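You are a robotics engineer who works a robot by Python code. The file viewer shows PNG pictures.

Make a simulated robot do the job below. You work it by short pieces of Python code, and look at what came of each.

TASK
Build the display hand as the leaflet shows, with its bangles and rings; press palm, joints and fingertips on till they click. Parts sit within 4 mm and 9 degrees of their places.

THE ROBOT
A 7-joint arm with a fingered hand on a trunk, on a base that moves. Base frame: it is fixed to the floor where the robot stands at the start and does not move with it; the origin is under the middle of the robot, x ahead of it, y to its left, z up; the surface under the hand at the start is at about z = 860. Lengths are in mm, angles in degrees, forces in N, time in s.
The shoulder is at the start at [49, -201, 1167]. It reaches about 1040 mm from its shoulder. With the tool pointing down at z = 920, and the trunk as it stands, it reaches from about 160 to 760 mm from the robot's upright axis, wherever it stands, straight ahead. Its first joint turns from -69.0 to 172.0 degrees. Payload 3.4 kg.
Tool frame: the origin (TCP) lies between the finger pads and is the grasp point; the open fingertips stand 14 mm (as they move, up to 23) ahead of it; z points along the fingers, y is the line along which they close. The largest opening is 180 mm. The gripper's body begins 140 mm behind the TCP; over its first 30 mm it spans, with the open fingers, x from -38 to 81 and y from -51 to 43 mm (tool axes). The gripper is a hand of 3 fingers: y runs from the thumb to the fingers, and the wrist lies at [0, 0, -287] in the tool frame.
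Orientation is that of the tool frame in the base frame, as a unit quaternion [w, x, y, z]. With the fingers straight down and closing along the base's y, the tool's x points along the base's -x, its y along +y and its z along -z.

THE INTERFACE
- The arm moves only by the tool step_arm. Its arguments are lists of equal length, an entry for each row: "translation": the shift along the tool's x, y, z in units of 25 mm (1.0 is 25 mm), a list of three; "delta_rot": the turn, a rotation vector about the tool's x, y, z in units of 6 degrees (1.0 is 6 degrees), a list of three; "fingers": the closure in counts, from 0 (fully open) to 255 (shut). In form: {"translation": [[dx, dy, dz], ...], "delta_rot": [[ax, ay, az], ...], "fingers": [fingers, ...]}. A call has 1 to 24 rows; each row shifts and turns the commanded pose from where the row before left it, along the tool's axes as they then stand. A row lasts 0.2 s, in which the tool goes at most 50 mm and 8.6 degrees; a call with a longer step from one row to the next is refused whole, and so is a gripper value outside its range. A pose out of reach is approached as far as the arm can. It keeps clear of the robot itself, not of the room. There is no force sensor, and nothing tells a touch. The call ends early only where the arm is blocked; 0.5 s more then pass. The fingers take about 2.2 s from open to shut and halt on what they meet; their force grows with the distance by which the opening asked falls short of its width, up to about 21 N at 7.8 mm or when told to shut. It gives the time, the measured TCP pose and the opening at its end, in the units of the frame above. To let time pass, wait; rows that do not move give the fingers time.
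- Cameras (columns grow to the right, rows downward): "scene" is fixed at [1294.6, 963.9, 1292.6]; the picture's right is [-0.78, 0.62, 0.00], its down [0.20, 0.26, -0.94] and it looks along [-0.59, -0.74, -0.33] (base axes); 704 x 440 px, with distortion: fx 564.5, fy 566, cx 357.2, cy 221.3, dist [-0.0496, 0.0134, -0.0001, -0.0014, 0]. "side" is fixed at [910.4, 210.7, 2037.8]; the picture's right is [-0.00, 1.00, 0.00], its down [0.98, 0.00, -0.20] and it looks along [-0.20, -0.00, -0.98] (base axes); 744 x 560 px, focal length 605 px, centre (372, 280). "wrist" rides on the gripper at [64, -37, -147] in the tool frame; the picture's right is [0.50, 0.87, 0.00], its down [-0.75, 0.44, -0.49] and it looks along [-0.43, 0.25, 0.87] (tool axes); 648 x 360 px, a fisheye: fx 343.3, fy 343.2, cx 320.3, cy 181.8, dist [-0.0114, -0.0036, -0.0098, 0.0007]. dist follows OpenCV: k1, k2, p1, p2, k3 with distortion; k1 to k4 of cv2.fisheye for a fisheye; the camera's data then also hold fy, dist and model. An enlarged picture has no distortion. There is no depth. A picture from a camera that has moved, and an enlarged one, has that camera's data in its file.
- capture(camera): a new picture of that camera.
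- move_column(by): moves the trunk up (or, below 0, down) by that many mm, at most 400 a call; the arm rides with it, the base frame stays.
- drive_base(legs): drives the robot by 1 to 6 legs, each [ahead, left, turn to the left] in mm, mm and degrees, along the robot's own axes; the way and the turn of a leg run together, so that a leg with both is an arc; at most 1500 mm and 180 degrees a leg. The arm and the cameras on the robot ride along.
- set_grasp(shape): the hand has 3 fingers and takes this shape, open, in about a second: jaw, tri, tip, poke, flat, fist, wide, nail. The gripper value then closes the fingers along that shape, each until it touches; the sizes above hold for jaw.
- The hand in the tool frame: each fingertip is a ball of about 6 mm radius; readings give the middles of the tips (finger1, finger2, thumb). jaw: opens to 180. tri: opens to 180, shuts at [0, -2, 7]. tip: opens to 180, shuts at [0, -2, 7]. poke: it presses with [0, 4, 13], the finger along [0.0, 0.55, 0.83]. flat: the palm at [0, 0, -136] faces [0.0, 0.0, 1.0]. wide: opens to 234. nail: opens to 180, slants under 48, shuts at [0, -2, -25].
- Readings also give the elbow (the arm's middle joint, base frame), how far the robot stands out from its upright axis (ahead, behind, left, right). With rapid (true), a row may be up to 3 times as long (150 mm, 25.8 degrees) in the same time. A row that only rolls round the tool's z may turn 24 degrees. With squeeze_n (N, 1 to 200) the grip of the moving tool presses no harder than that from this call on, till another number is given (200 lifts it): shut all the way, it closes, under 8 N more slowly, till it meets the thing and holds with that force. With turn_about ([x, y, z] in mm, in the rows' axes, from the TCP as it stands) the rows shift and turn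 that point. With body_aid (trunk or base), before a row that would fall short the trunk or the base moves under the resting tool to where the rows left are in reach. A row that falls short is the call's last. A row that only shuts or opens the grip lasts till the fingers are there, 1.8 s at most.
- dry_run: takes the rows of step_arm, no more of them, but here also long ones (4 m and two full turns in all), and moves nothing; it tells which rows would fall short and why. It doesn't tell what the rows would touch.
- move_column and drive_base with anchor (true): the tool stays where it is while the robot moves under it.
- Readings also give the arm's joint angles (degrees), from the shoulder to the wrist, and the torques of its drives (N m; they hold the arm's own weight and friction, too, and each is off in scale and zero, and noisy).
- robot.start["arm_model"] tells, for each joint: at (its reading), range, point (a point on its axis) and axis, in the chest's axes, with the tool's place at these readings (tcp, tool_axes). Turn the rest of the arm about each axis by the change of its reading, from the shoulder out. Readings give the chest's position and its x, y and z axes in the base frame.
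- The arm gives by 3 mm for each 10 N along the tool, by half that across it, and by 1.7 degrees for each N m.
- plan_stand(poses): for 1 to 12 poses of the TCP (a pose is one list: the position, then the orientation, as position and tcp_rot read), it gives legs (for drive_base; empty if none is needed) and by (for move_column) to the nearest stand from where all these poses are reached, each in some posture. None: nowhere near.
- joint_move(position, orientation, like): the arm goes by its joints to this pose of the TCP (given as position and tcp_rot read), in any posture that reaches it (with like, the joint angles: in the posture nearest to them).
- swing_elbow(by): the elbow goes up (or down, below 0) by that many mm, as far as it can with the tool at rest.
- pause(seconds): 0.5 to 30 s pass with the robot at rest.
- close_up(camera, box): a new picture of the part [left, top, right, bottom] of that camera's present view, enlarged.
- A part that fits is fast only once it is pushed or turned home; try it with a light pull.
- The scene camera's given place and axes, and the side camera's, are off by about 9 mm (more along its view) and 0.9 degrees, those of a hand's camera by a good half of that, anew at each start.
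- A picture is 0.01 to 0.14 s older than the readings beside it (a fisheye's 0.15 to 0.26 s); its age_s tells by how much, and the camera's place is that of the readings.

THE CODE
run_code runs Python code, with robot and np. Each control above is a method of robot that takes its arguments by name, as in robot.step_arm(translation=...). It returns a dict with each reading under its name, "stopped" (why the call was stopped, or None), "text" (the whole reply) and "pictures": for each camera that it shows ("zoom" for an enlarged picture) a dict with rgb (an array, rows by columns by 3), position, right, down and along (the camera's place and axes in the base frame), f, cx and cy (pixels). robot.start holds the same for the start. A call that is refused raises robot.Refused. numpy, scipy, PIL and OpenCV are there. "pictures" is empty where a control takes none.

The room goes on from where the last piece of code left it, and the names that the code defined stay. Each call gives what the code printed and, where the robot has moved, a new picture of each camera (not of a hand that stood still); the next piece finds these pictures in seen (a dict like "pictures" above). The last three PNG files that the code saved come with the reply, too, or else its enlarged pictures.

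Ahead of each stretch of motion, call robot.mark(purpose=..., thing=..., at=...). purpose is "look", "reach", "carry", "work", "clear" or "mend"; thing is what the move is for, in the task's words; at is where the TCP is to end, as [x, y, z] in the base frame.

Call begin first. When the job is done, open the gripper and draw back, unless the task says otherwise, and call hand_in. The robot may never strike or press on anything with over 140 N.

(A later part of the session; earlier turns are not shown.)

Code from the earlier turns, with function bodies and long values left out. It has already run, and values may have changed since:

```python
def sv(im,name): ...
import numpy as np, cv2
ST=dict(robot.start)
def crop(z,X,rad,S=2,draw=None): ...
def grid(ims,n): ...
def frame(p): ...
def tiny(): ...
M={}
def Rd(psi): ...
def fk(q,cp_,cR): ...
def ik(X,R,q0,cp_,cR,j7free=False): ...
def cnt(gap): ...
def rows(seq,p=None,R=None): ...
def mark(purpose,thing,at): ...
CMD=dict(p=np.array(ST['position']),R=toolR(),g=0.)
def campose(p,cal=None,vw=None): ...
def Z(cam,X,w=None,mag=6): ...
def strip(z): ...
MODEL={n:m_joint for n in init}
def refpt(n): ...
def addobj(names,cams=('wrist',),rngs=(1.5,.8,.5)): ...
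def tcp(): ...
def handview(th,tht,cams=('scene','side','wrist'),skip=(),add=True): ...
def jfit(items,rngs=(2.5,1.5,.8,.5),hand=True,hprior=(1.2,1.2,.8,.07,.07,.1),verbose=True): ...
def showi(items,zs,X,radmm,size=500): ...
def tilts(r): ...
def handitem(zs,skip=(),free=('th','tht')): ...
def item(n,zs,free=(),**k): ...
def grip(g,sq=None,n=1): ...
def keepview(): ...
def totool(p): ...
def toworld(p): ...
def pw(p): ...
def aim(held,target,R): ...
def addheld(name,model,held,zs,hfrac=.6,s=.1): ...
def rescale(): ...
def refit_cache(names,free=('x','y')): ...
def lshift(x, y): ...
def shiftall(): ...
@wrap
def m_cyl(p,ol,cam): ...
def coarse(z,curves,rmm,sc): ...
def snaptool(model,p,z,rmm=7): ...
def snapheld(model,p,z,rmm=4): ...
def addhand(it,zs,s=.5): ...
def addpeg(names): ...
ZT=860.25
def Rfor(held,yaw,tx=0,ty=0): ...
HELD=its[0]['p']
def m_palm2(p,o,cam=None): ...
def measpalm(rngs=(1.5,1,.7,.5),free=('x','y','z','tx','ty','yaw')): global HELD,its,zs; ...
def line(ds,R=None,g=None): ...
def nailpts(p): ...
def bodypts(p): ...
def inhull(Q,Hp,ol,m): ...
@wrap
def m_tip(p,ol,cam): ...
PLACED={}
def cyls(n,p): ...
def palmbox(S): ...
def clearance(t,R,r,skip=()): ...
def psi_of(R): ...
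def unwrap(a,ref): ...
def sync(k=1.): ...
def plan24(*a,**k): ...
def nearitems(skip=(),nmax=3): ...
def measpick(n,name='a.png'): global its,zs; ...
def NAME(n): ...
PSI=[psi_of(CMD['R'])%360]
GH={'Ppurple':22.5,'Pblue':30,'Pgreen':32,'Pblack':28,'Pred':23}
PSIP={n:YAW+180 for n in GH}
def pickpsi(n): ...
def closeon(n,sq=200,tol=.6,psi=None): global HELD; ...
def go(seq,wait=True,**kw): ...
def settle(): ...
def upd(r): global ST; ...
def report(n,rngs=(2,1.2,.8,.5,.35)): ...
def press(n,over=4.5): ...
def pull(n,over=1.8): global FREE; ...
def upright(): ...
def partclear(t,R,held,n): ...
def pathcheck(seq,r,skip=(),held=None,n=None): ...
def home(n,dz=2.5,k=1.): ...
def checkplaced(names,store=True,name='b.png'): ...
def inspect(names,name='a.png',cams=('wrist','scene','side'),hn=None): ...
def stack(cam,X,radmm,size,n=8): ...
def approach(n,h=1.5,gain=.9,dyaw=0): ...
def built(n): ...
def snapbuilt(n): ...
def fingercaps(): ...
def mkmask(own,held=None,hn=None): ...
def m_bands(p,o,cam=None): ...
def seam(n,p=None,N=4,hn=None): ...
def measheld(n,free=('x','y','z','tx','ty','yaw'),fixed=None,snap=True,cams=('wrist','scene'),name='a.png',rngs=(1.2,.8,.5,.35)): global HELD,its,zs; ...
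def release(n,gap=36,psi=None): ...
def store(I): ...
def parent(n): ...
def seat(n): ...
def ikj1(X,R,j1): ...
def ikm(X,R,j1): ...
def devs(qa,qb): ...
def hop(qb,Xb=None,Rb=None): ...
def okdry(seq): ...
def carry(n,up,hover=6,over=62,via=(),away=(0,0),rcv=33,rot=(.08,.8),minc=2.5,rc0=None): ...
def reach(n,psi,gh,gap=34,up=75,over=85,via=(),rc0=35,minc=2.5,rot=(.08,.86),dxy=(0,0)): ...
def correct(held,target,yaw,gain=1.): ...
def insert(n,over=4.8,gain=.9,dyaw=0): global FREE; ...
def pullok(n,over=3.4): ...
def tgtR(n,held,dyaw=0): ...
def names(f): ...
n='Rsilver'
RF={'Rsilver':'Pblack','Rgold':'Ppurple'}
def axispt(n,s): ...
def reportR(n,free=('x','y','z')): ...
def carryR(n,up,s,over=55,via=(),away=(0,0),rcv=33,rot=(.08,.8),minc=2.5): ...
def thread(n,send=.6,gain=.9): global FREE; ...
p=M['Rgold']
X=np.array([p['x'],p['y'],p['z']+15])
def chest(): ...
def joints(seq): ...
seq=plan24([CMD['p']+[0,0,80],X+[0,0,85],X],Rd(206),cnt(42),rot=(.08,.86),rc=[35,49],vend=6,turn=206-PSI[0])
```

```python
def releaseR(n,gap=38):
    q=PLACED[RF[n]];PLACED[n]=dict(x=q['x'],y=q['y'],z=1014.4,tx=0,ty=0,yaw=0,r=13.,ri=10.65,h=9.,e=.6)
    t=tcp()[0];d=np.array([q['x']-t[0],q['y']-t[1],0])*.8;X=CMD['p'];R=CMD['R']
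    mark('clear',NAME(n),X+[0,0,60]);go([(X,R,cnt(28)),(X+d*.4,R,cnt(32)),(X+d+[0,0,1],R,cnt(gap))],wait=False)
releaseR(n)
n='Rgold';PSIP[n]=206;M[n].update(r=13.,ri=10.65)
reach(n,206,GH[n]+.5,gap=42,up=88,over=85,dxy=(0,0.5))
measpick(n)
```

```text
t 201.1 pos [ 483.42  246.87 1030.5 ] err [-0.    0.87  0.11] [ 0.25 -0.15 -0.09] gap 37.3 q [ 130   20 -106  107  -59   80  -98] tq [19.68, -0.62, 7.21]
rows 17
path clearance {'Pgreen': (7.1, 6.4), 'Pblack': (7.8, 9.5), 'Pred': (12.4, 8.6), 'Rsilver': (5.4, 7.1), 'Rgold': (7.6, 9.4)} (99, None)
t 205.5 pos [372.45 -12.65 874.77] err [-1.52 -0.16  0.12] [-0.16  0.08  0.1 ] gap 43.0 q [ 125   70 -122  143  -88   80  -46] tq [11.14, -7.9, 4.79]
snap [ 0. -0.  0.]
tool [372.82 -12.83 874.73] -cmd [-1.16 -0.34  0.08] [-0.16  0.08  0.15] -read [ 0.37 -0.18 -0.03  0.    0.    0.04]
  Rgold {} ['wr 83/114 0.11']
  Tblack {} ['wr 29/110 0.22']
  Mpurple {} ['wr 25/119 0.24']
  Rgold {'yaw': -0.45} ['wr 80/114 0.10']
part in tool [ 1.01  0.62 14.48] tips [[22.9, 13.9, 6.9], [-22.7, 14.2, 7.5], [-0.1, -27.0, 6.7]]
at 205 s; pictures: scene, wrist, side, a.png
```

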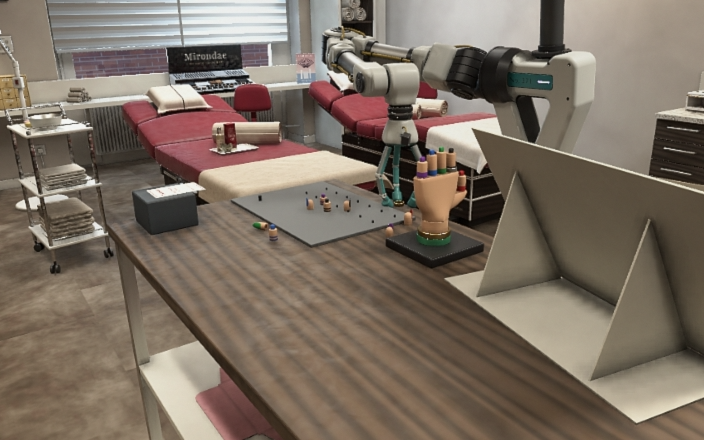

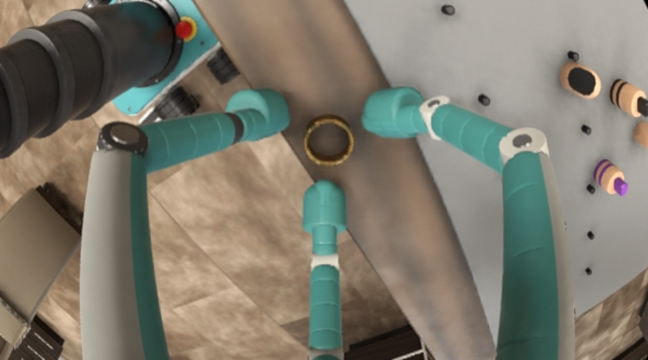

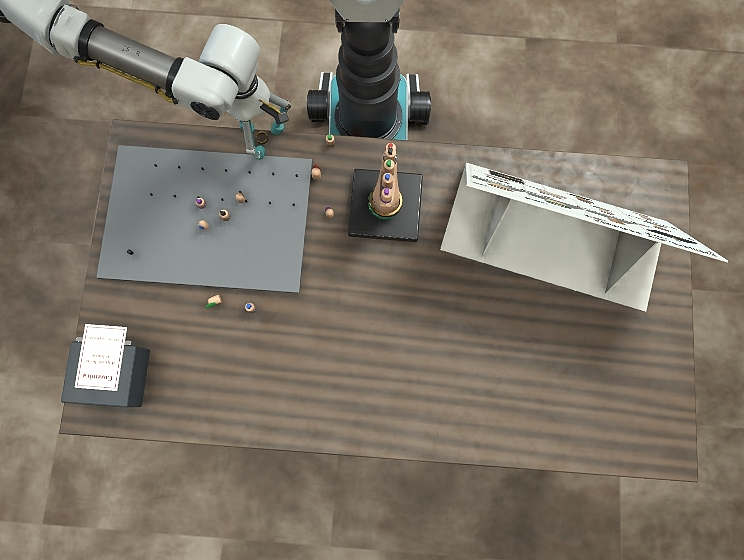

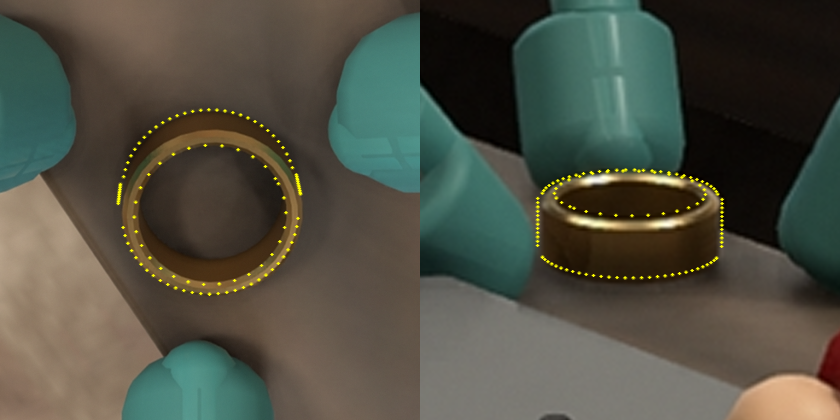

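```python
M[n]['yaw']=0
closeon(n,sq=9)
w=measheld(n,free=('x','y','z'),fixed=lambda zs:nearitems([n],2))
for k in ['Mpurple','Mblack','Tblue','Tblack']:
    c=refpt(k);zz=[Z(cam,c) for cam in ['scene','side']]
    I=jfit([item(k,zz,free=['x','y'],mask=mkmask(k))],rngs=(1.5,1,.6,.4),hand=False);print(k,M[k]['x'],M[k]['y'])
tiny()
```

```text
shift [ 0.98 -0.13  0.  ]
t 207.9 pos [374.93 -12.49 875.5 ] err [-0.02  0.13  0.85] [0.02 0.16 0.17] gap 27.2 q [ 125   70 -122  143  -88   80  -46] tq [11.32, -7.02, 5.51]
[[12.9, 7.4, 5.8], [-13.2, 8.3, 5.9], [0.1, -18.6, 6.3]]
snapheld [ 0.16 -2.07  0.  ]
tool-cmd [-2.31  0.04  0.5 ] tool-read [-2.29 -0.08 -0.34] in hand [-0.32 -1.72 16.1   0.    0.    0.  ] 0.21 
held [371.55 -11.16 859.05   0.01   0.01  -0.  ]
  Mpurple {'x': 521.55, 'y': -126.31} ['sc 75/119 0.13', 'si 133/139 0.05']
Mpurple 521.5713523563118 -126.30904016854778
  Mblack {'x': 546.74, 'y': -76.55} ['sc 113/119 0.12', 'si 131/138 0.06']
Mblack 546.7763551711513 -76.54904533559942
  Tblue {'x': 567.44, 'y': -117.98} ['sc 85/95 0.07', 'si 87/98 0.09']
Tblue 567.4005037214055 -117.9895719838634
  Tblack {'x': 509.28, 'y': -48.12} ['sc 82/96 0.07', 'si 72/78 0.09']
Tblack 509.2986614009283 -48.16711044436367
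at 208 s; pictures: scene, wrist, side, a.png
```

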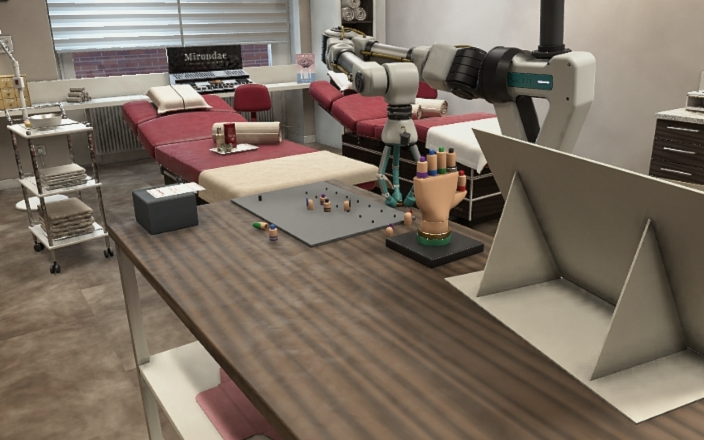

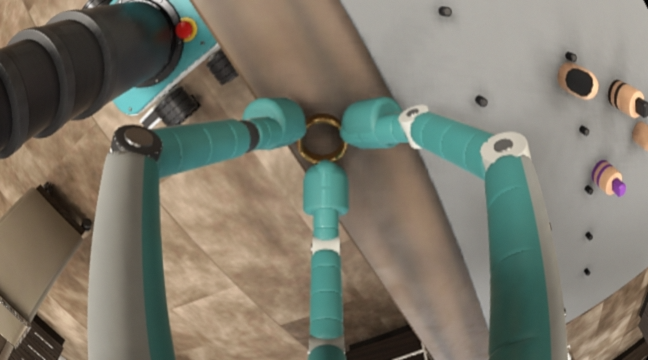

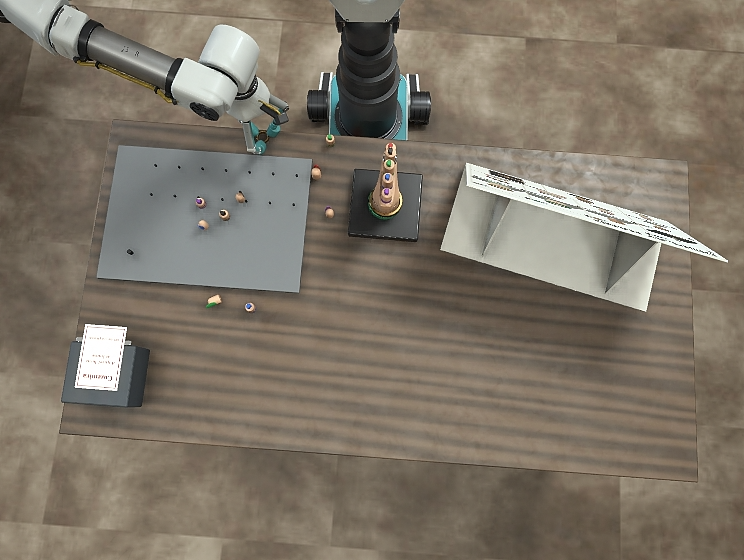

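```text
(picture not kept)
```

```python
c=np.array([373,-12,866.]);zz=[Z('wrist',c,w=110),Z('scene',c),Z('side',c)]
t,R=tcp();B=np.array([t+R@np.array(f) for f in ST['fingertips']]);print(B,t)
h=dict(HELD,z=t[2]-ZT,ws=0)
I=jfit([dict(n='held',m=MODEL[n],p=h,free=['x','y'],zs=zz[:1],held=True,mask=mkmask(n))],rngs=(1.5,1,.6,.4,.3),hand=False);print(pw(I[0]['p']),pw(toworld(I[0]['p'])))
ims=[cv2.resize(crop(z,c,int(26*z['f']/np.linalg.norm(c-campose(z)[0])),4,draw=[(B,(255,0,0))]),(600,600)) for z in zz]
sv(grid(ims+showi(I,zz,c,26,600),3),'a.png')
```

```text
[[387.47 -13.53 869.31]
 [364.44 -25.85 869.27]
 [364.51   4.16 868.89]] [372.64 -12.58 875.15]
  held {'x': -0.34, 'y': -2.12} ['wr 49/114 0.09']
[-0.34 -2.12 14.9   0.    0.    0.  ] [371.36 -10.82 860.25   0.01   0.01  -0.  ]
at 208 s; pictures: a.png
```

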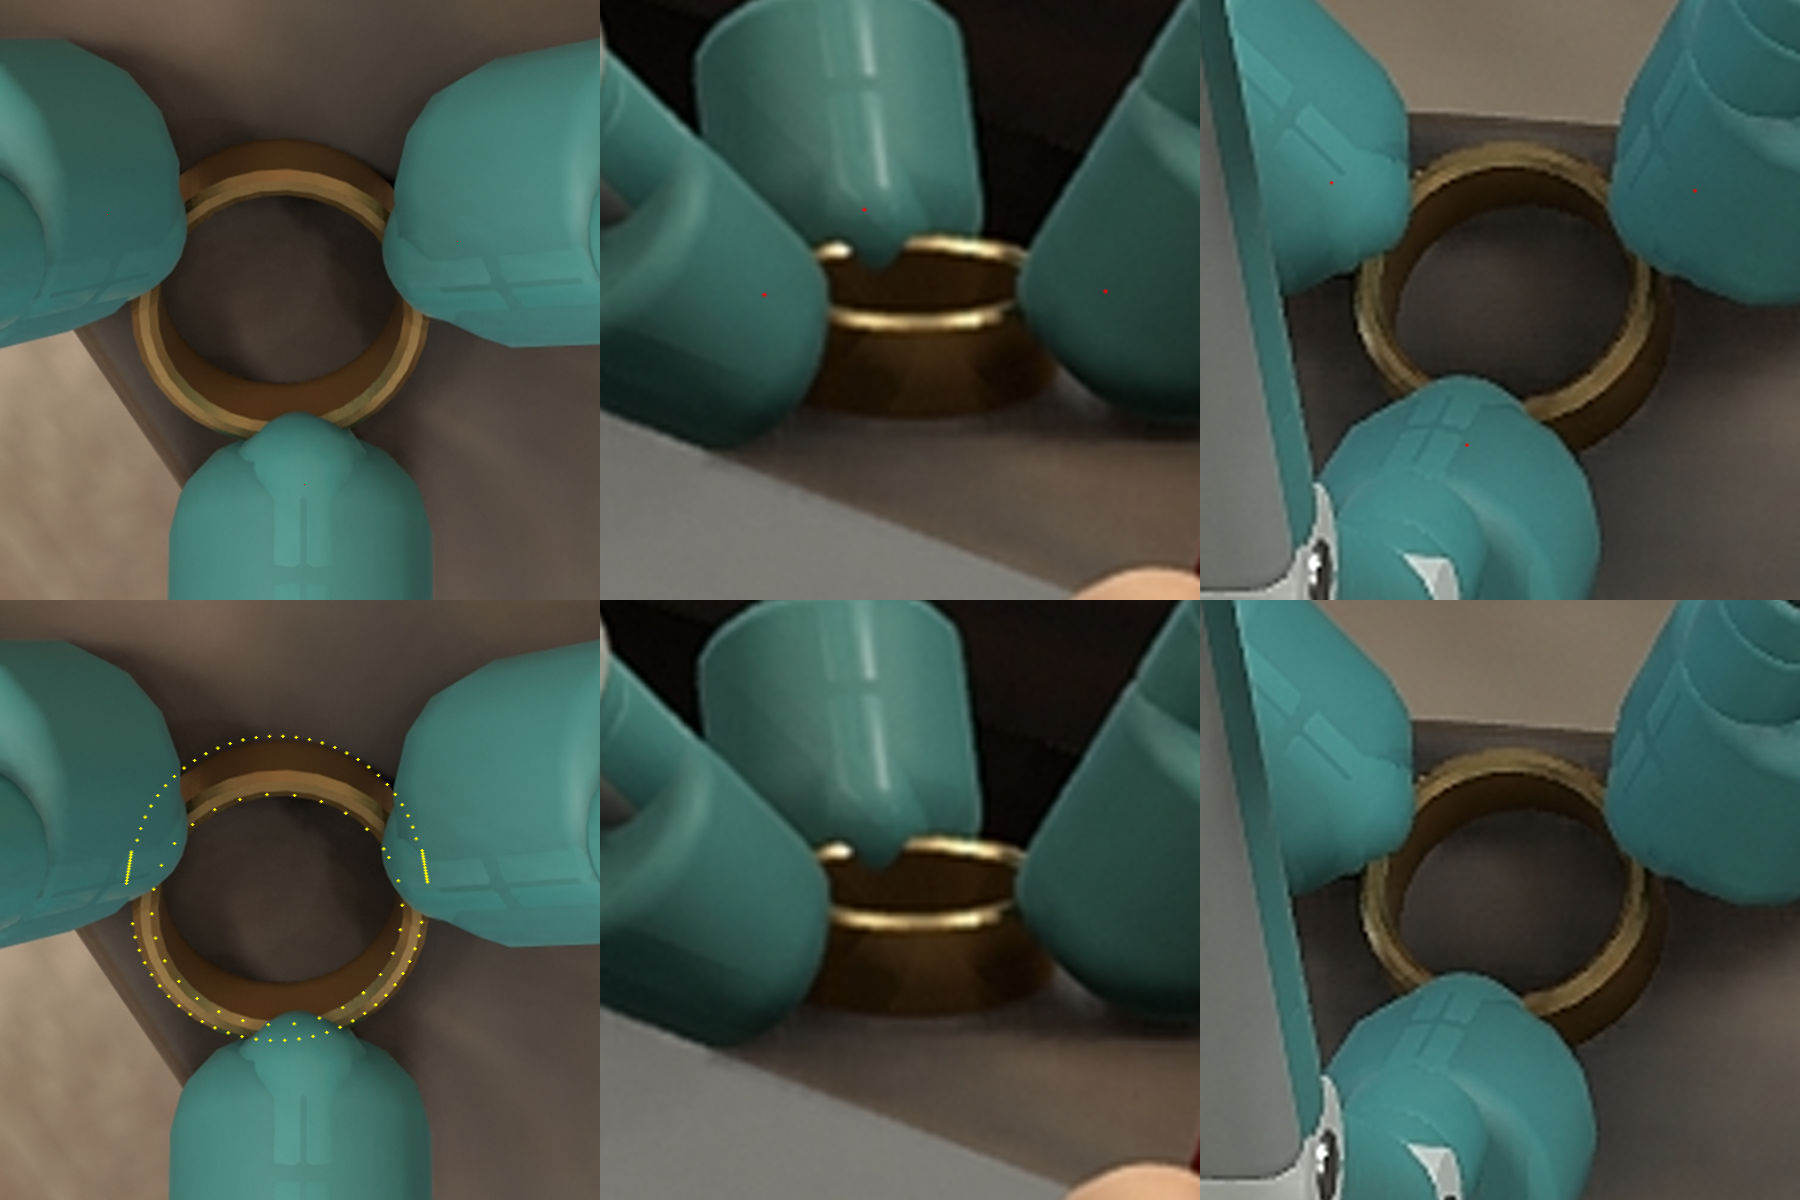

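```python
X=CMD['p']+[-.6,.5,-2.3];R=CMD['R'];mark('mend',NAME(n),X)
go([(CMD['p'],R,cnt(30)),(X,R,cnt(30)),(X,R,cnt(26)),(X,R,cnt(22)),(X,R,255.)],squeeze_n=9)
t,R=tcp();print(np.array([t+R@np.array(f) for f in ST['fingertips']]),ST['fingertips'])
HELD.update(z=t[2]-ZT,r=12.8,ri=10.5,x=0,y=-1.5,ws=0)
w=measheld(n,free=('x','y'),fixed=lambda zs:nearitems([n],2))
```

```text
t 209.8 pos [374.41 -12.17 873.48] err [ 0.05 -0.05  1.13] [-0.08  0.1   0.18] gap 25.7 q [ 124   70 -122  143  -88   80  -46] tq [10.87, -7.31, 5.09]
[[389.24 -13.13 867.65]
 [366.22 -25.45 867.61]
 [366.28   4.56 867.17]] [[12.9, 7.4, 5.8], [-13.2, 8.3, 5.9], [0.1, -18.6, 6.3]]
snapheld [-1.06 -0.3   0.  ]
tool-cmd [0.07 0.36 0.65] tool-read [ 0.01  0.41 -0.48] in hand [-0.65 -1.96 13.23  0.    0.    0.  ] -0.07 
held [372.95 -10.3  859.77  -0.09  -0.05  -0.  ]
at 210 s; pictures: scene, wrist, side, a.png
```

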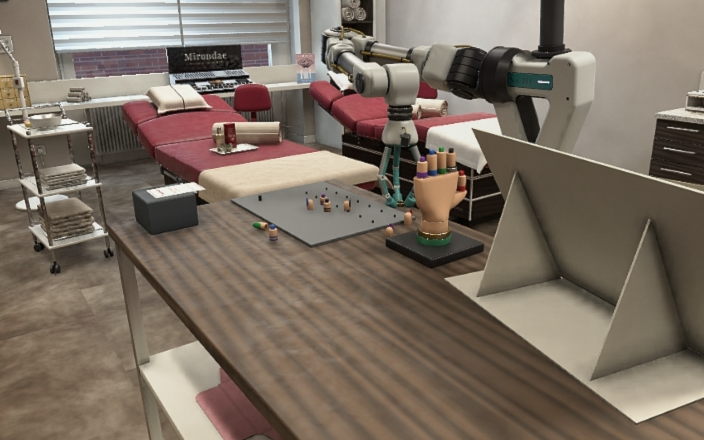

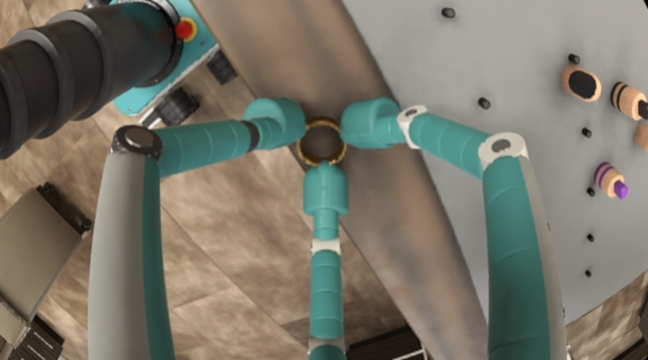

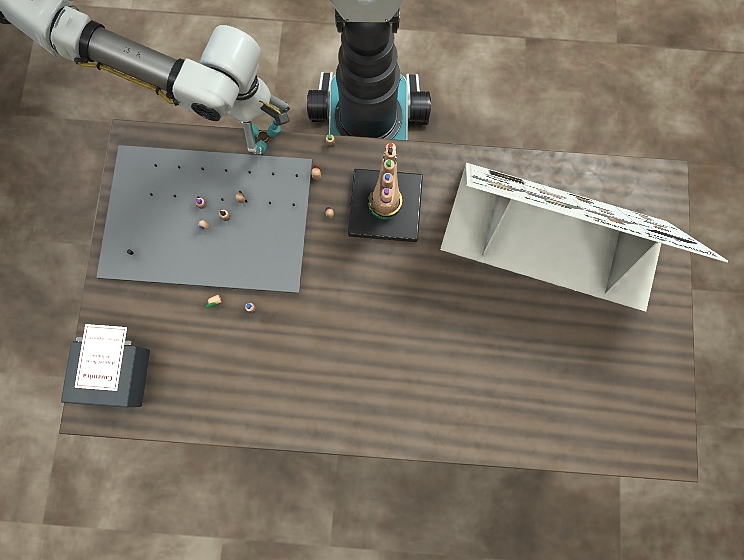

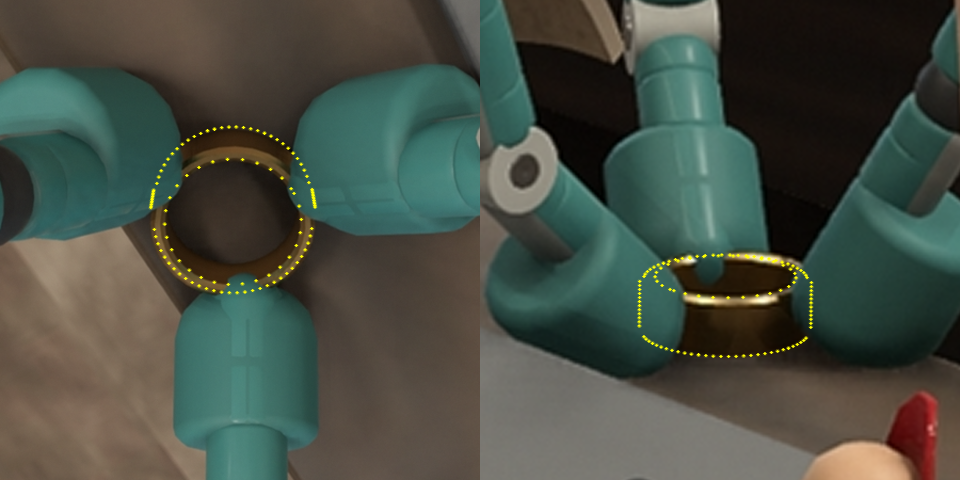

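```python
HELD['z']=12.9
w=carryR(n,70,42,via=[np.array([480,130,1075.])],away=(1.5,-1.2))
```

```text
rows 16 psi 206
path clearance {'Pblue': (9.5, 6.6), 'Ppurple': (8.2, 8.8)} (4.4, 'Pblue')
t 213.9 pos [ 557.23  239.96 1071.71] err [0.6  0.38 1.74] [ 0.05 -0.03  0.02] gap 25.7 q [ 130   20 -106   93  -58   86  -49] tq [21.08, -0.45, 7.52]
snap [0.35 2.01 0.  ]
snapheld [-0.19 -0.12  0.  ]
tool-cmd [0.33 2.05 0.87] tool-read [-0.27  1.66 -0.87] in hand [-1.07 -1.45 13.65  0.    0.    0.  ] -0.34 
held [ 555.34  242.46 1057.19    0.03   -0.06    0.  ]
off axis [1.69 0.2  0.  ] height 42.11 [[12.5, 7.8, 6.3], [-13.2, 8.3, 5.9], [0.1, -18.6, 6.3]]
at 214 s; pictures: scene, wrist, side, a.png
```

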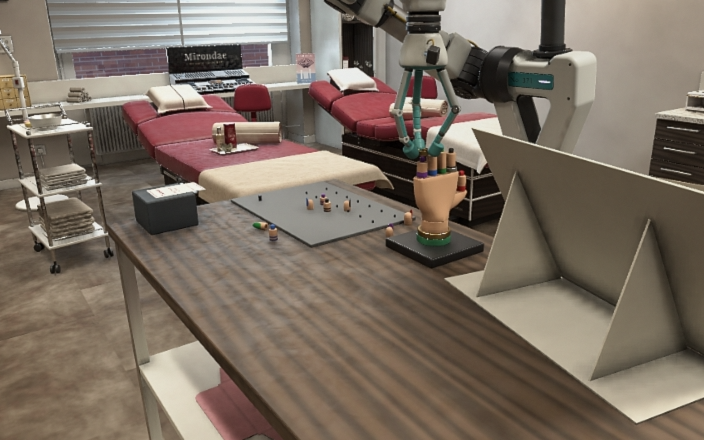

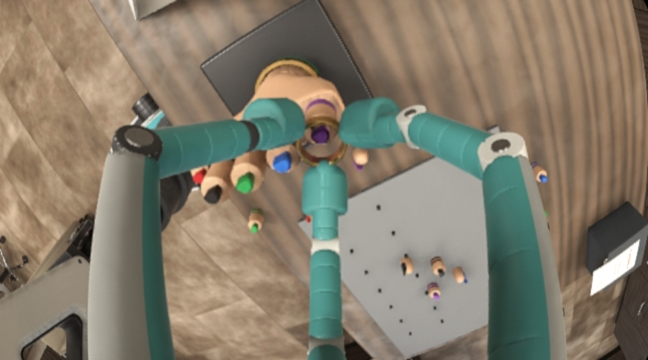

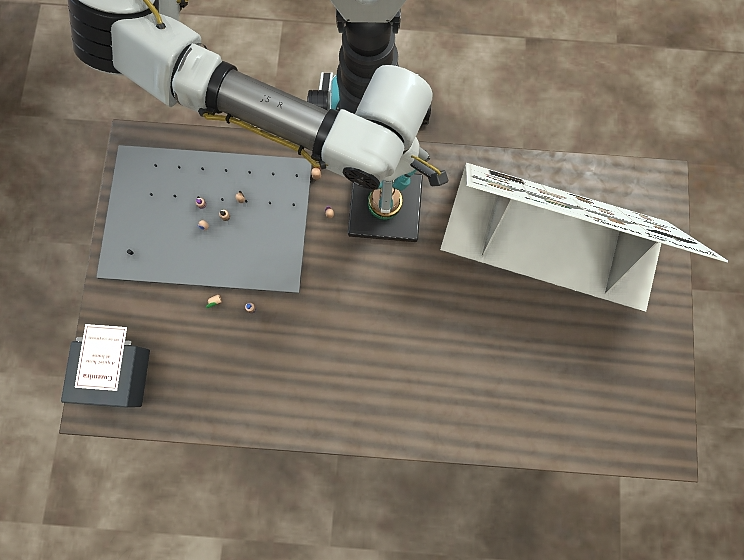

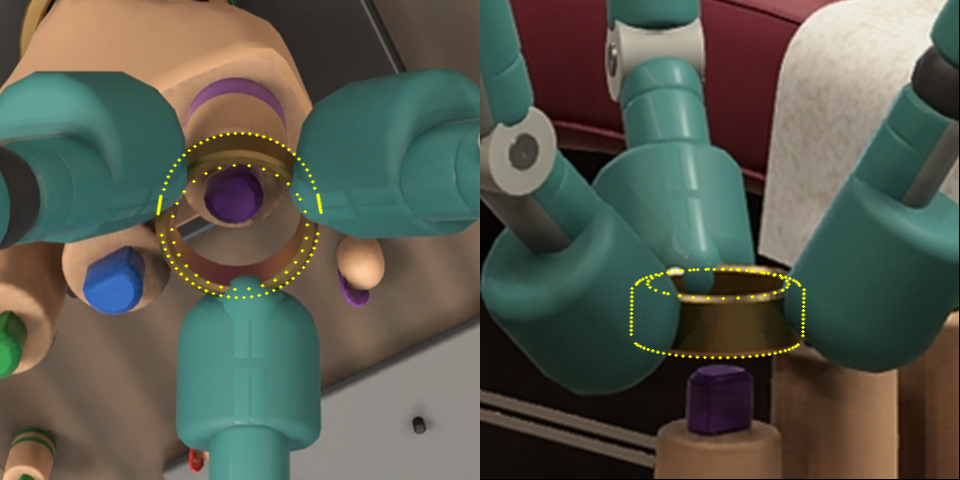

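```python
_reportR=reportR
def reportR(n,free=None):
    snapbuilt(n);F=built(n)(None);jfit(F,rngs=(1.2,.8,.5,.35),hprior=(3,3,.4,.05,.05,.1),verbose=False);w=toworld(HELD);s=w['z']-PLACED[RF[n]]['z']
    print('off axis',frame(w)[0]-axispt(n,s),'height',round(s,2),tcp()[0]-CMD['p'],ST['fingertips'])
    c=frame(w)[0]+[0,0,8];zz=[Z('wrist',c,w=200),Z('scene',c)]
    sv(grid([cv2.resize(crop(z,c,int(36*z['f']/np.linalg.norm(c-campose(z)[0])),3),(480,480)) for z in zz],2),'a.png');return w
w=thread(n,send=.9,gain=.8)
```

```text
11 {'Ppurple': (-0.1, 1.6), 'Pblue': (6.6, 3.6)}
t 217.0 pos [ 554.46  239.02 1036.85] err [-1.11 -0.06  8.07] [ 0.3  -0.34 -0.12] gap 24.5 q [ 128   20 -108   96  -61   82  -47] tq [14.36, -4.01, 3.25]
snap [0.89 1.37 0.  ]
off axis [-0.66 -0.61  0.  ] height 7.8 [-0.79  1.38  7.77] [[10.3, 7.1, 4.6], [-10.0, 7.2, 4.5], [-0.5, -15.2, 5.3]]
at 217 s; pictures: scene, wrist, side, a.png
```

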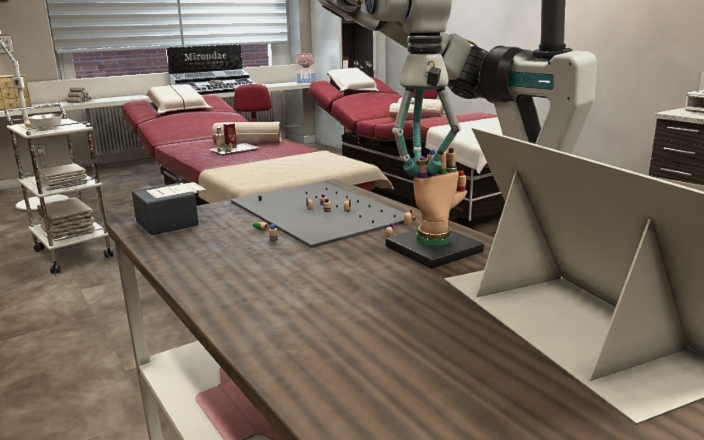

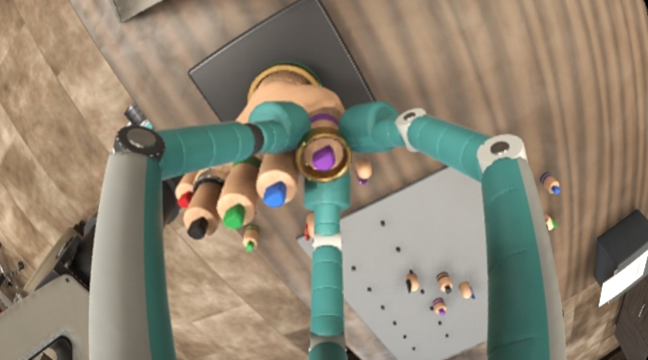

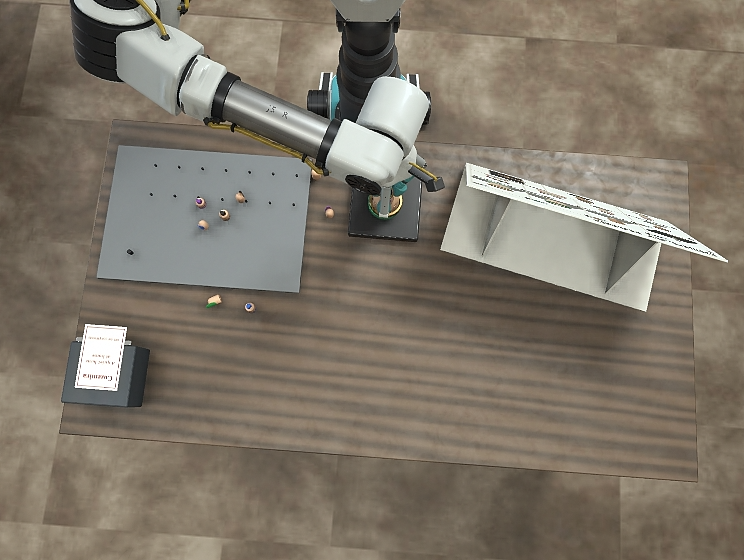

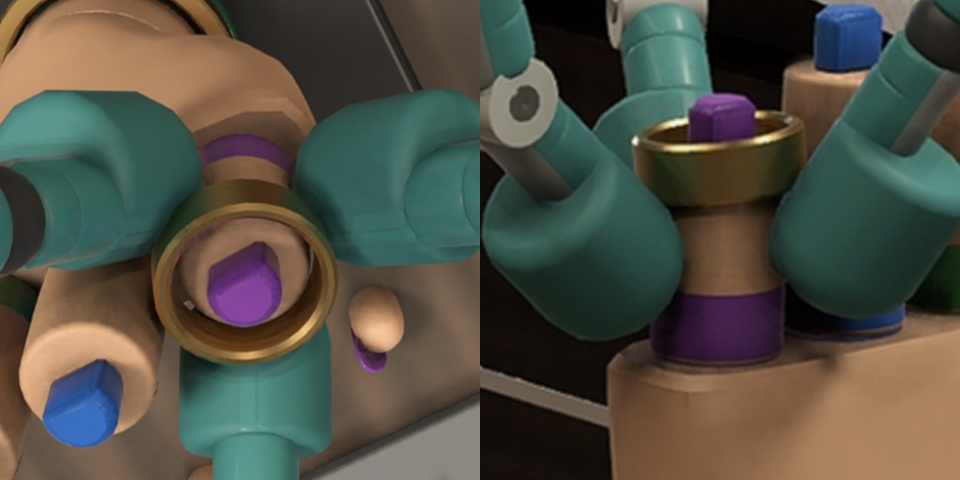

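```python
X=CMD['p'].copy();R=CMD['R'];mark('mend',NAME(n),X+[0,0,1])
go([(X+[0,0,4],R,255.),(X+[0,0,6.5],R,cnt(17)),(X+[0,0,6],R,cnt(22)),(X+[0,0,3],R,cnt(23)),(X+[0,0,1],R,cnt(25)),(X+[0,0,1],R,cnt(30)),(X+[0,0,1],R,cnt(38))])
w=reportR(n)
```

```text
t 219.4 pos [ 554.81  240.57 1030.61] err [-0.77  1.49  0.83] [ 0.14 -0.13 -0.  ] gap 38.1 q [ 128   20 -108   97  -61   82  -47] tq [21.47, -0.31, 7.54]
snap [-0.74  0.35  0.  ]
off axis [-2.26 -0.36  0.  ] height 1.31 [-2.28  1.6   0.28] [[22.9, 13.9, 6.6], [-22.1, 13.0, 7.0], [-0.4, -24.9, 6.6]]
at 219 s; pictures: scene, wrist, side, a.png
```

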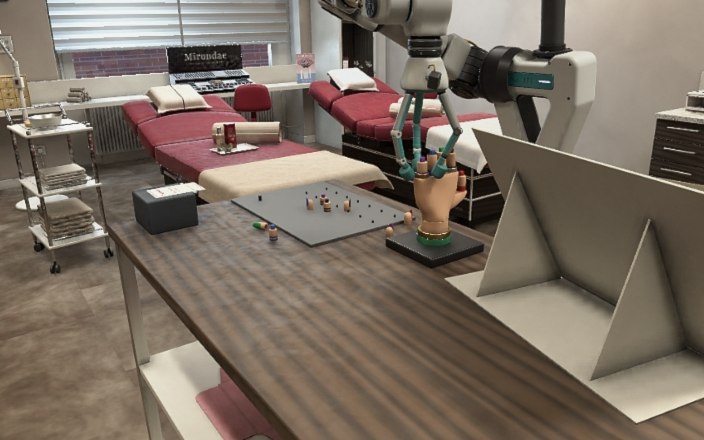

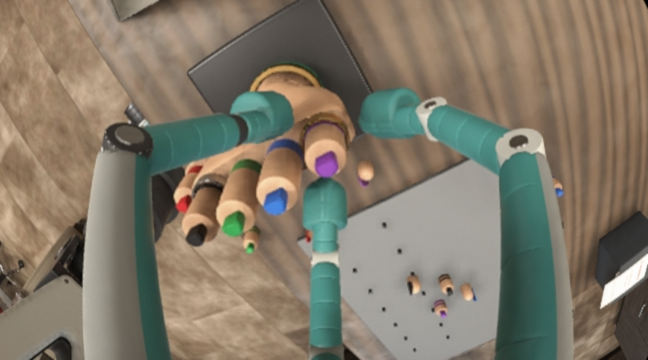

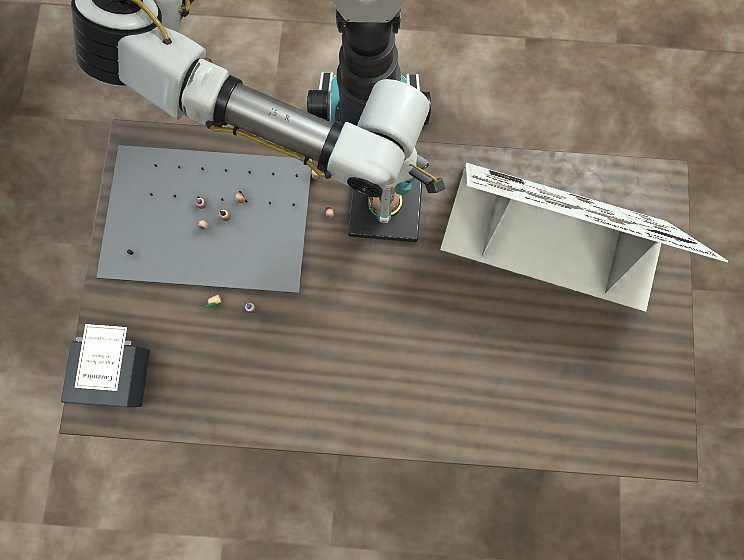

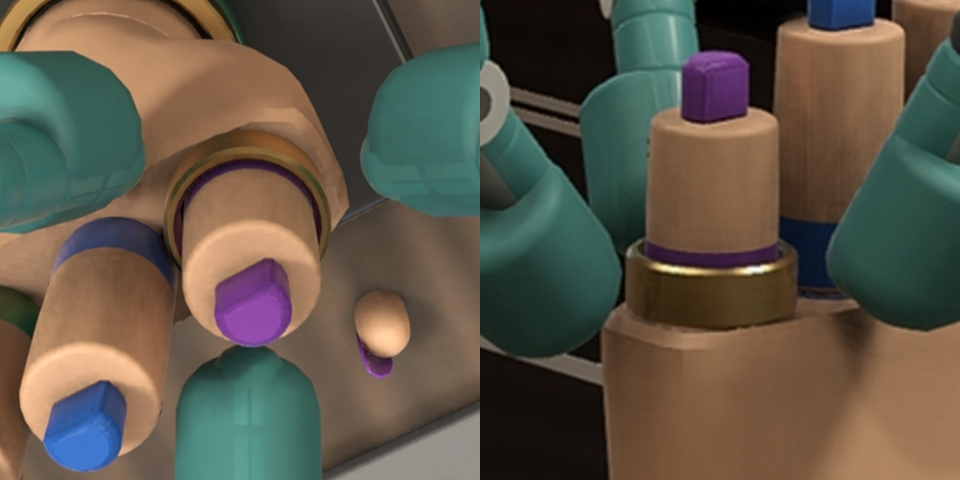

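```python
q=PLACED['Ppurple'];PLACED['Rgold']=dict(x=q['x'],y=q['y'],z=1014.4,tx=0,ty=0,yaw=0,r=12.8,ri=10.5,h=9.,e=.6)
I=inspect(['Ppurple','Pblue','Pgreen','Pblack'],cams=('wrist','scene','side'))
for k in ['Mblack','Mgreen','Mblue','Mpurple']: print(k,{a:(round(float(b),2) if np.isscalar(b) else b) for a,b in M[k].items()})
for k,ps in [('Mblack',146),('Mgreen',86),('Mblue',86),('Mpurple',86)]:
    PSIP[k]=ps;GH[k]=M[k]['h']-5;p=M[k];X=np.array([p['x'],p['y'],p['z']+GH[k]+7])
    print(k,pickpsi(k),clearance(X,Rd(pickpsi(k)),23,[k]))
```

```text
Ppurple {'x': 553.83, 'y': 242.05, 'z': 1014.88, 'tx': 0.14, 'ty': 0.09, 'yaw': 87.57} ['wr 94/121 0.03', 'sc 64/102 0.07', 'si 7/115 0.13']
Ppurple off [-0.31  0.26  0.71]
  Pblue {'x': 529.76, 'y': 243.68, 'z': 1015.13, 'tx': 0.56, 'ty': -1.14, 'yaw': 86.86} ['wr 111/122 0.05', 'sc 62/102 0.09', 'si 0/115 -1.00']
Pblue off [-0.33  0.14  0.97]
  Pgreen {'x': 505.45, 'y': 245.26, 'z': 1014.77, 'tx': 0.13, 'ty': 1.61, 'yaw': 89.11} ['wr 102/122 0.06', 'sc 27/101 0.03', 'si 0/115 -1.00']
Pgreen off [-0.59 -0.02  0.6 ]
  Pblack {'x': 481.54, 'y': 247.03, 'z': 1015.12, 'tx': -1.06, 'ty': 1.1, 'yaw': 88.2} ['wr 87/122 0.07', 'sc 43/101 0.04', 'si 0/116 -1.00']
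Pblack off [-0.45 -0.    0.96]
Mblack {'x': 546.78, 'y': -76.55, 'z': 868.2, 'yaw': 167.25, 'h': 21.53, 'r0': 8.95, 'r1': 8.57, 'hp': 9.0, 'rp': 4.9, 'd': 2.78, 'c': 1.2, 'bands': ['b1', 'b2'], 'b1': 3.1, 'b2': 9.1}
Mgreen {'x': 382.16, 'y': 129.65, 'z': 860.25, 'yaw': 116.45, 'h': 25.23, 'r0': 8.95, 'r1': 8.57, 'hp': 9.0, 'rp': 4.9, 'd': 2.78, 'c': 1.2, 'bands': ['b1', 'b2'], 'b1': 3.1, 'b2': 9.1}
Mblue {'x': 731.52, 'y': -16.6, 'z': 860.25, 'yaw': 56.21, 'h': 23.59, 'r0': 8.95, 'r1': 8.57, 'hp': 9.0, 'rp': 4.9, 'd': 2.78, 'c': 1.2, 'bands': ['b1', 'b2'], 'b1': 3.1, 'b2': 9.1}
Mpurple {'x': 521.57, 'y': -126.31, 'z': 868.2, 'yaw': 176.87, 'h': 17.45, 'r0': 8.95, 'r1': 8.57, 'hp': 9.0, 'rp': 4.9, 'd': 2.78, 'c': 1.2, 'bands': ['b1', 'b2'], 'b1': 3.1, 'b2': 9.1}
Mblack 227.410188936022 {'Mpurple': (12.2, 4.4), 'Tblue': (16.2, 10.1), 'Tblack': (7.2, -3.1)}
Mgreen 116.6062278070998 {}
Mblue 56.37598793795473 {}
Mpurple 177.02838388325404 {'Mblack': (16.5, 8.8), 'Tblue': (18.0, 12.7)}
at 219 s; pictures: a.png
```

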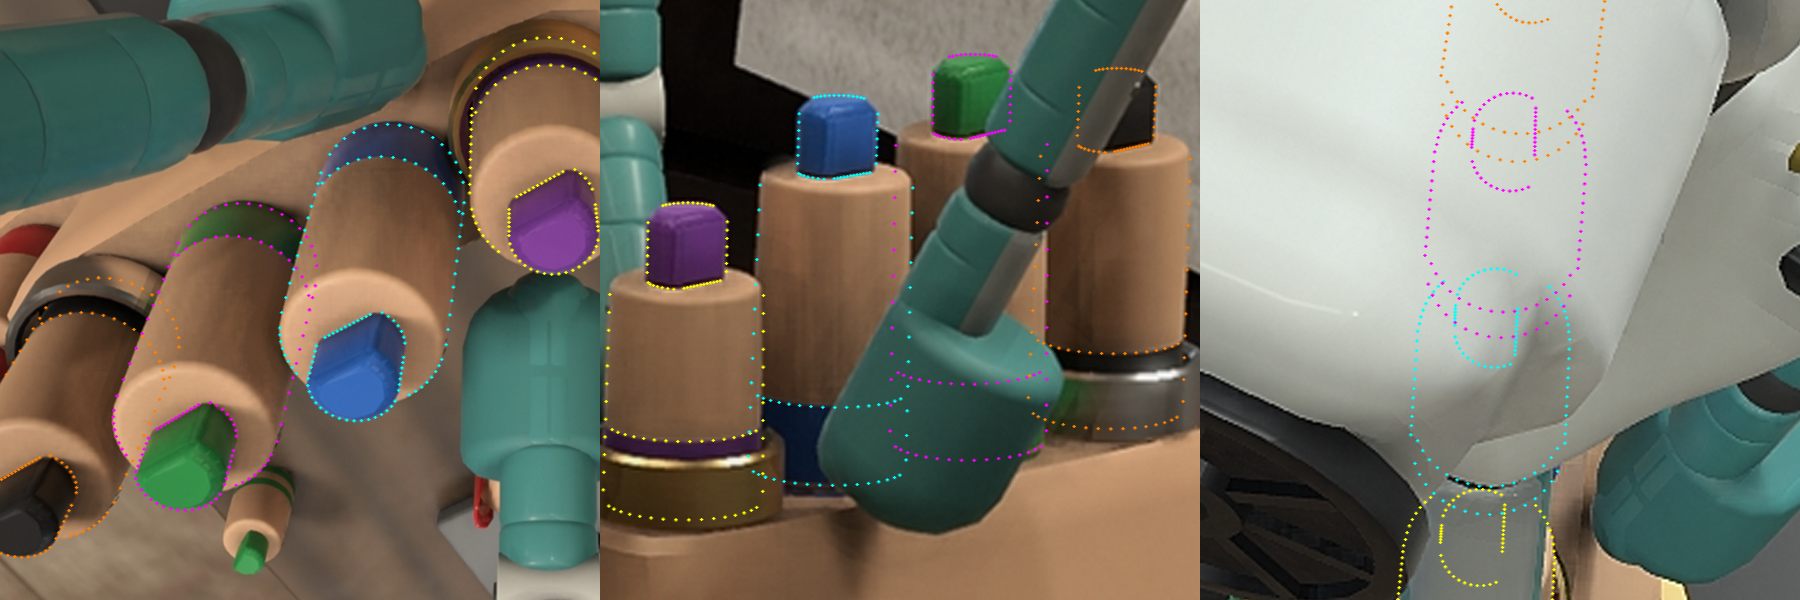

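```python
store(I)
n='Mblack'
reach(n,pickpsi(n),GH[n],gap=30,up=85,over=85,dxy=(0.5,1.2))
measpick(n)
store(inspect(['Ppurple','Pblue','Pgreen','Pblack','Pred'],name='b.png',cams=('scene','side')))
```

```text
rows 17
path clearance {'Ppurple': (5.7, 7.4), 'Pblue': (7.5, 5.9), 'Rgold': (3.5, 5.3), 'Mblack': (4.8, 6.6), 'Tblack': (8.7, -1.6), 'Mpurple': (14.1, 7.1), 'Tblue': (16.8, 10.2)} (99, None)
t 223.6 pos [546.51 -75.54 892.39] err [-0.77 -0.19  0.66] [ 0.09 -0.05  0.12] gap 29.9 q [ 120   66 -117  112  -83   82  -94] tq [16.47, -6.65, 8.27]
snap [-0.46  0.76  0.  ]
tool [545.93 -74.82 891.96] -cmd [-1.34  0.53  0.23] [ 0.09 -0.05  0.12] -read [-0.57  0.72 -0.42  0.    0.    0.  ]
  Mblack {} ['wr 129/132 0.08']
  Tblack {} ['wr 23/77 0.23']
  Tblue {} ['wr 64/79 0.11']
  Mblack {'yaw': 169.31} ['wr 129/132 0.08']
part in tool [-0.75  1.8  23.76] tips [[19.1, 11.7, 7.9], [-19.3, 10.7, 7.9], [-0.3, -22.3, 6.8]]
  Ppurple {'x': 553.86, 'y': 241.89, 'z': 1014.92, 'tx': -0.06, 'ty': 0.08, 'yaw': 87.17} ['sc 75/102 0.06', 'si 88/115 0.05']
Ppurple off [-0.28  0.11  0.76]
  Pblue {'x': 529.93, 'y': 243.7, 'z': 1015.25, 'tx': 0.53, 'ty': -1.31, 'yaw': 84.91} ['sc 84/102 0.10', 'si 98/116 0.06']
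Pblue off [-0.16  0.17  1.09]
  Pgreen {'x': 505.92, 'y': 245.42, 'z': 1014.93, 'tx': 0.16, 'ty': 1.09, 'yaw': 88.12} ['sc 75/102 0.12', 'si 87/116 0.06']
Pgreen off [-0.13  0.13  0.77]
  Pblack {'x': 481.96, 'y': 247.23, 'z': 1015.23, 'tx': -1.13, 'ty': 0.69, 'yaw': 86.25} ['sc 68/102 0.06', 'si 79/115 0.06']
Pblack off [-0.04  0.2   1.07]
  Pred {'x': 451.85, 'y': 249.3, 'z': 970.91, 'tx': -0.93, 'ty': -0.98, 'yaw': 85.05} ['sc 70/102 0.03', 'si 52/115 0.04']
Pred off [-0.14  0.09  0.95]
at 224 s; pictures: scene, wrist, side, a.png, b.png
```

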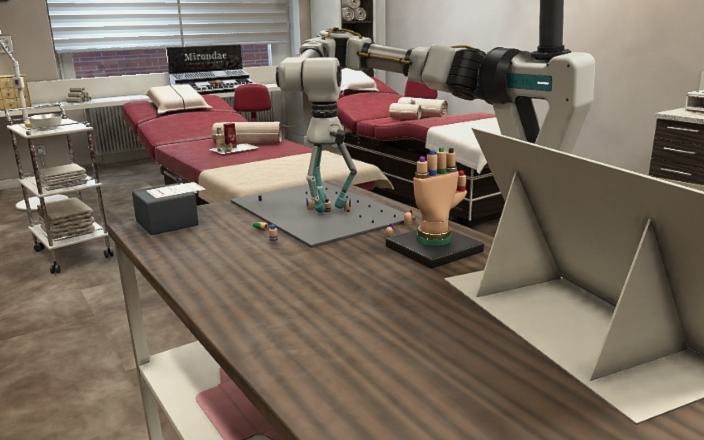

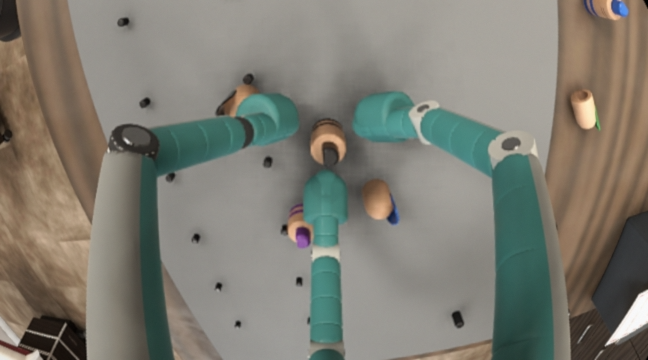

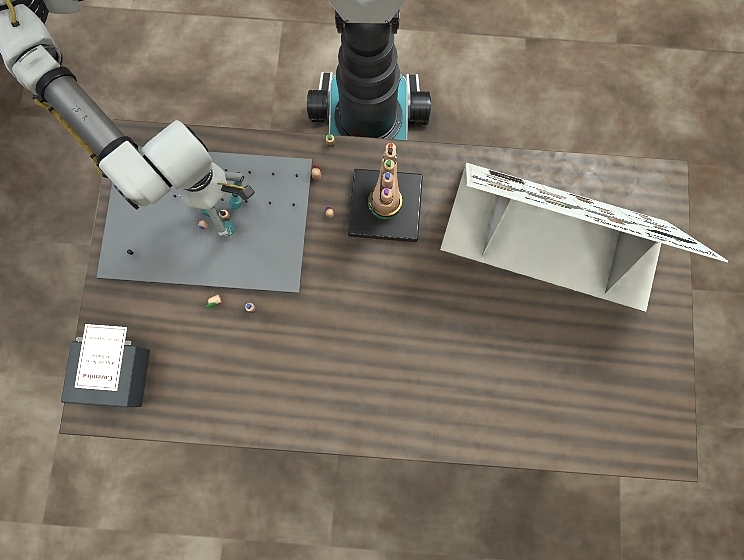

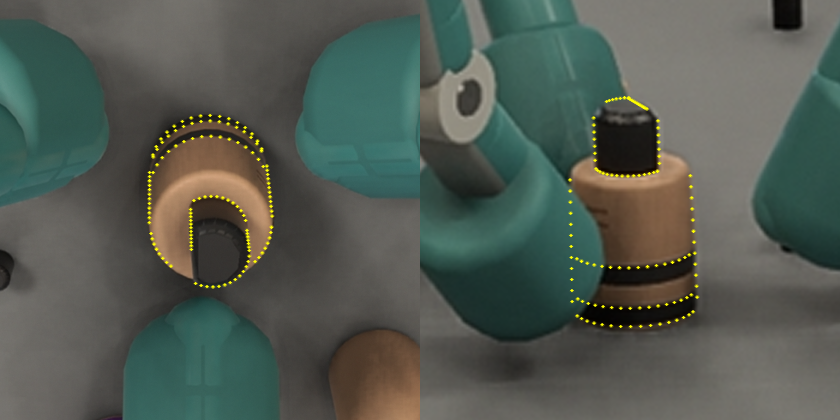

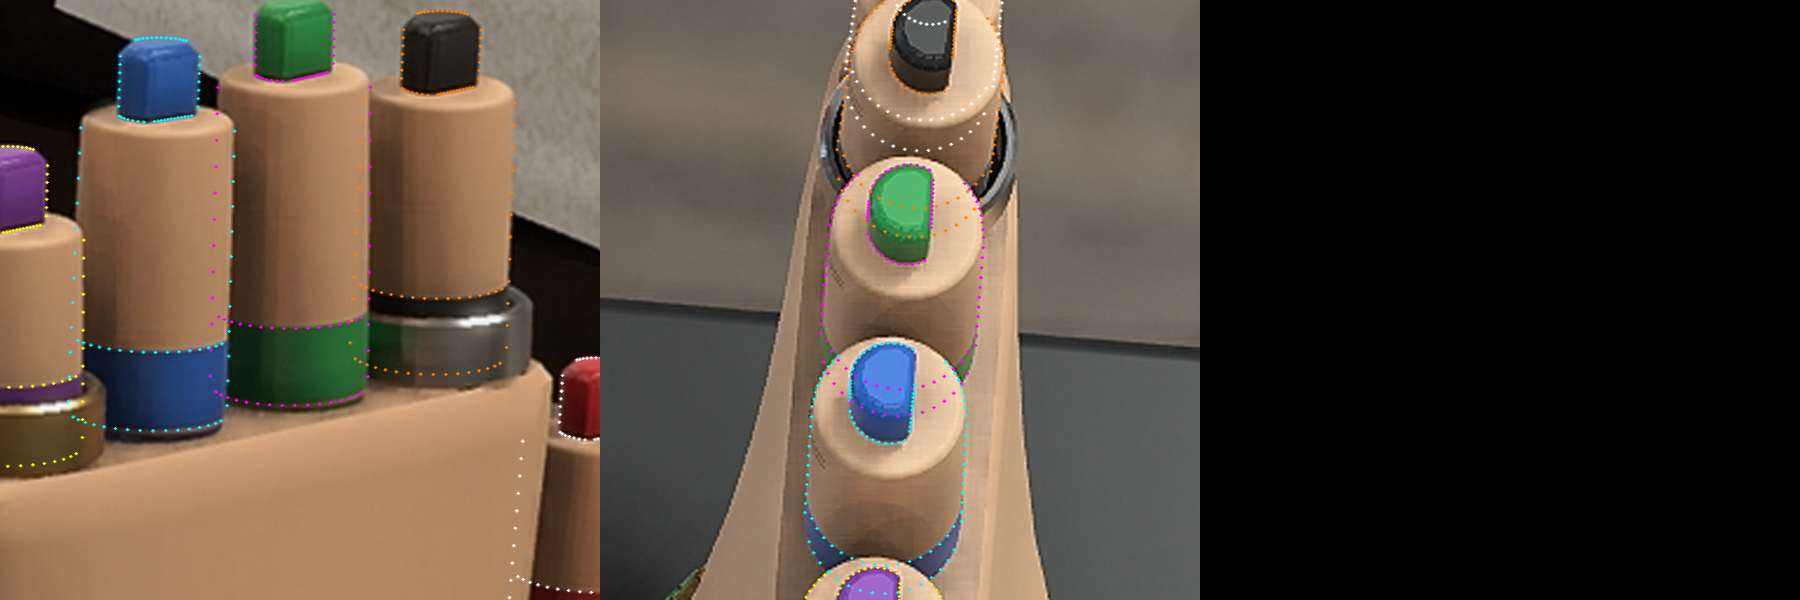

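```python
closeon(n,sq=11)
w=measheld(n,fixed=lambda zs:nearitems([n],1))
```

```text
shift [ 0.72 -1.47  0.  ]
t 225.5 pos [548.38 -75.32 892.8 ] err [0.39 1.5  1.07] [0.01 0.06 0.05] gap 20.8 q [ 120   66 -117  112  -83   82  -94] tq [16.05, -7.37, 8.26]
[[10.1, 6.1, 4.9], [-9.6, 6.6, 5.4], [0.5, -14.2, 6.1]]
snapheld [-0.65 -0.89  0.  ]
tool-cmd [-0.64  0.87  0.97] tool-read [-1.02 -0.63 -0.1 ] in hand [-0.59 -0.68 23.6   0.18  0.05 10.18] -0.23 
held [546.43 -75.91 869.11  -0.18  -0.02 179.49]
at 226 s; pictures: scene, wrist, side, a.png
```

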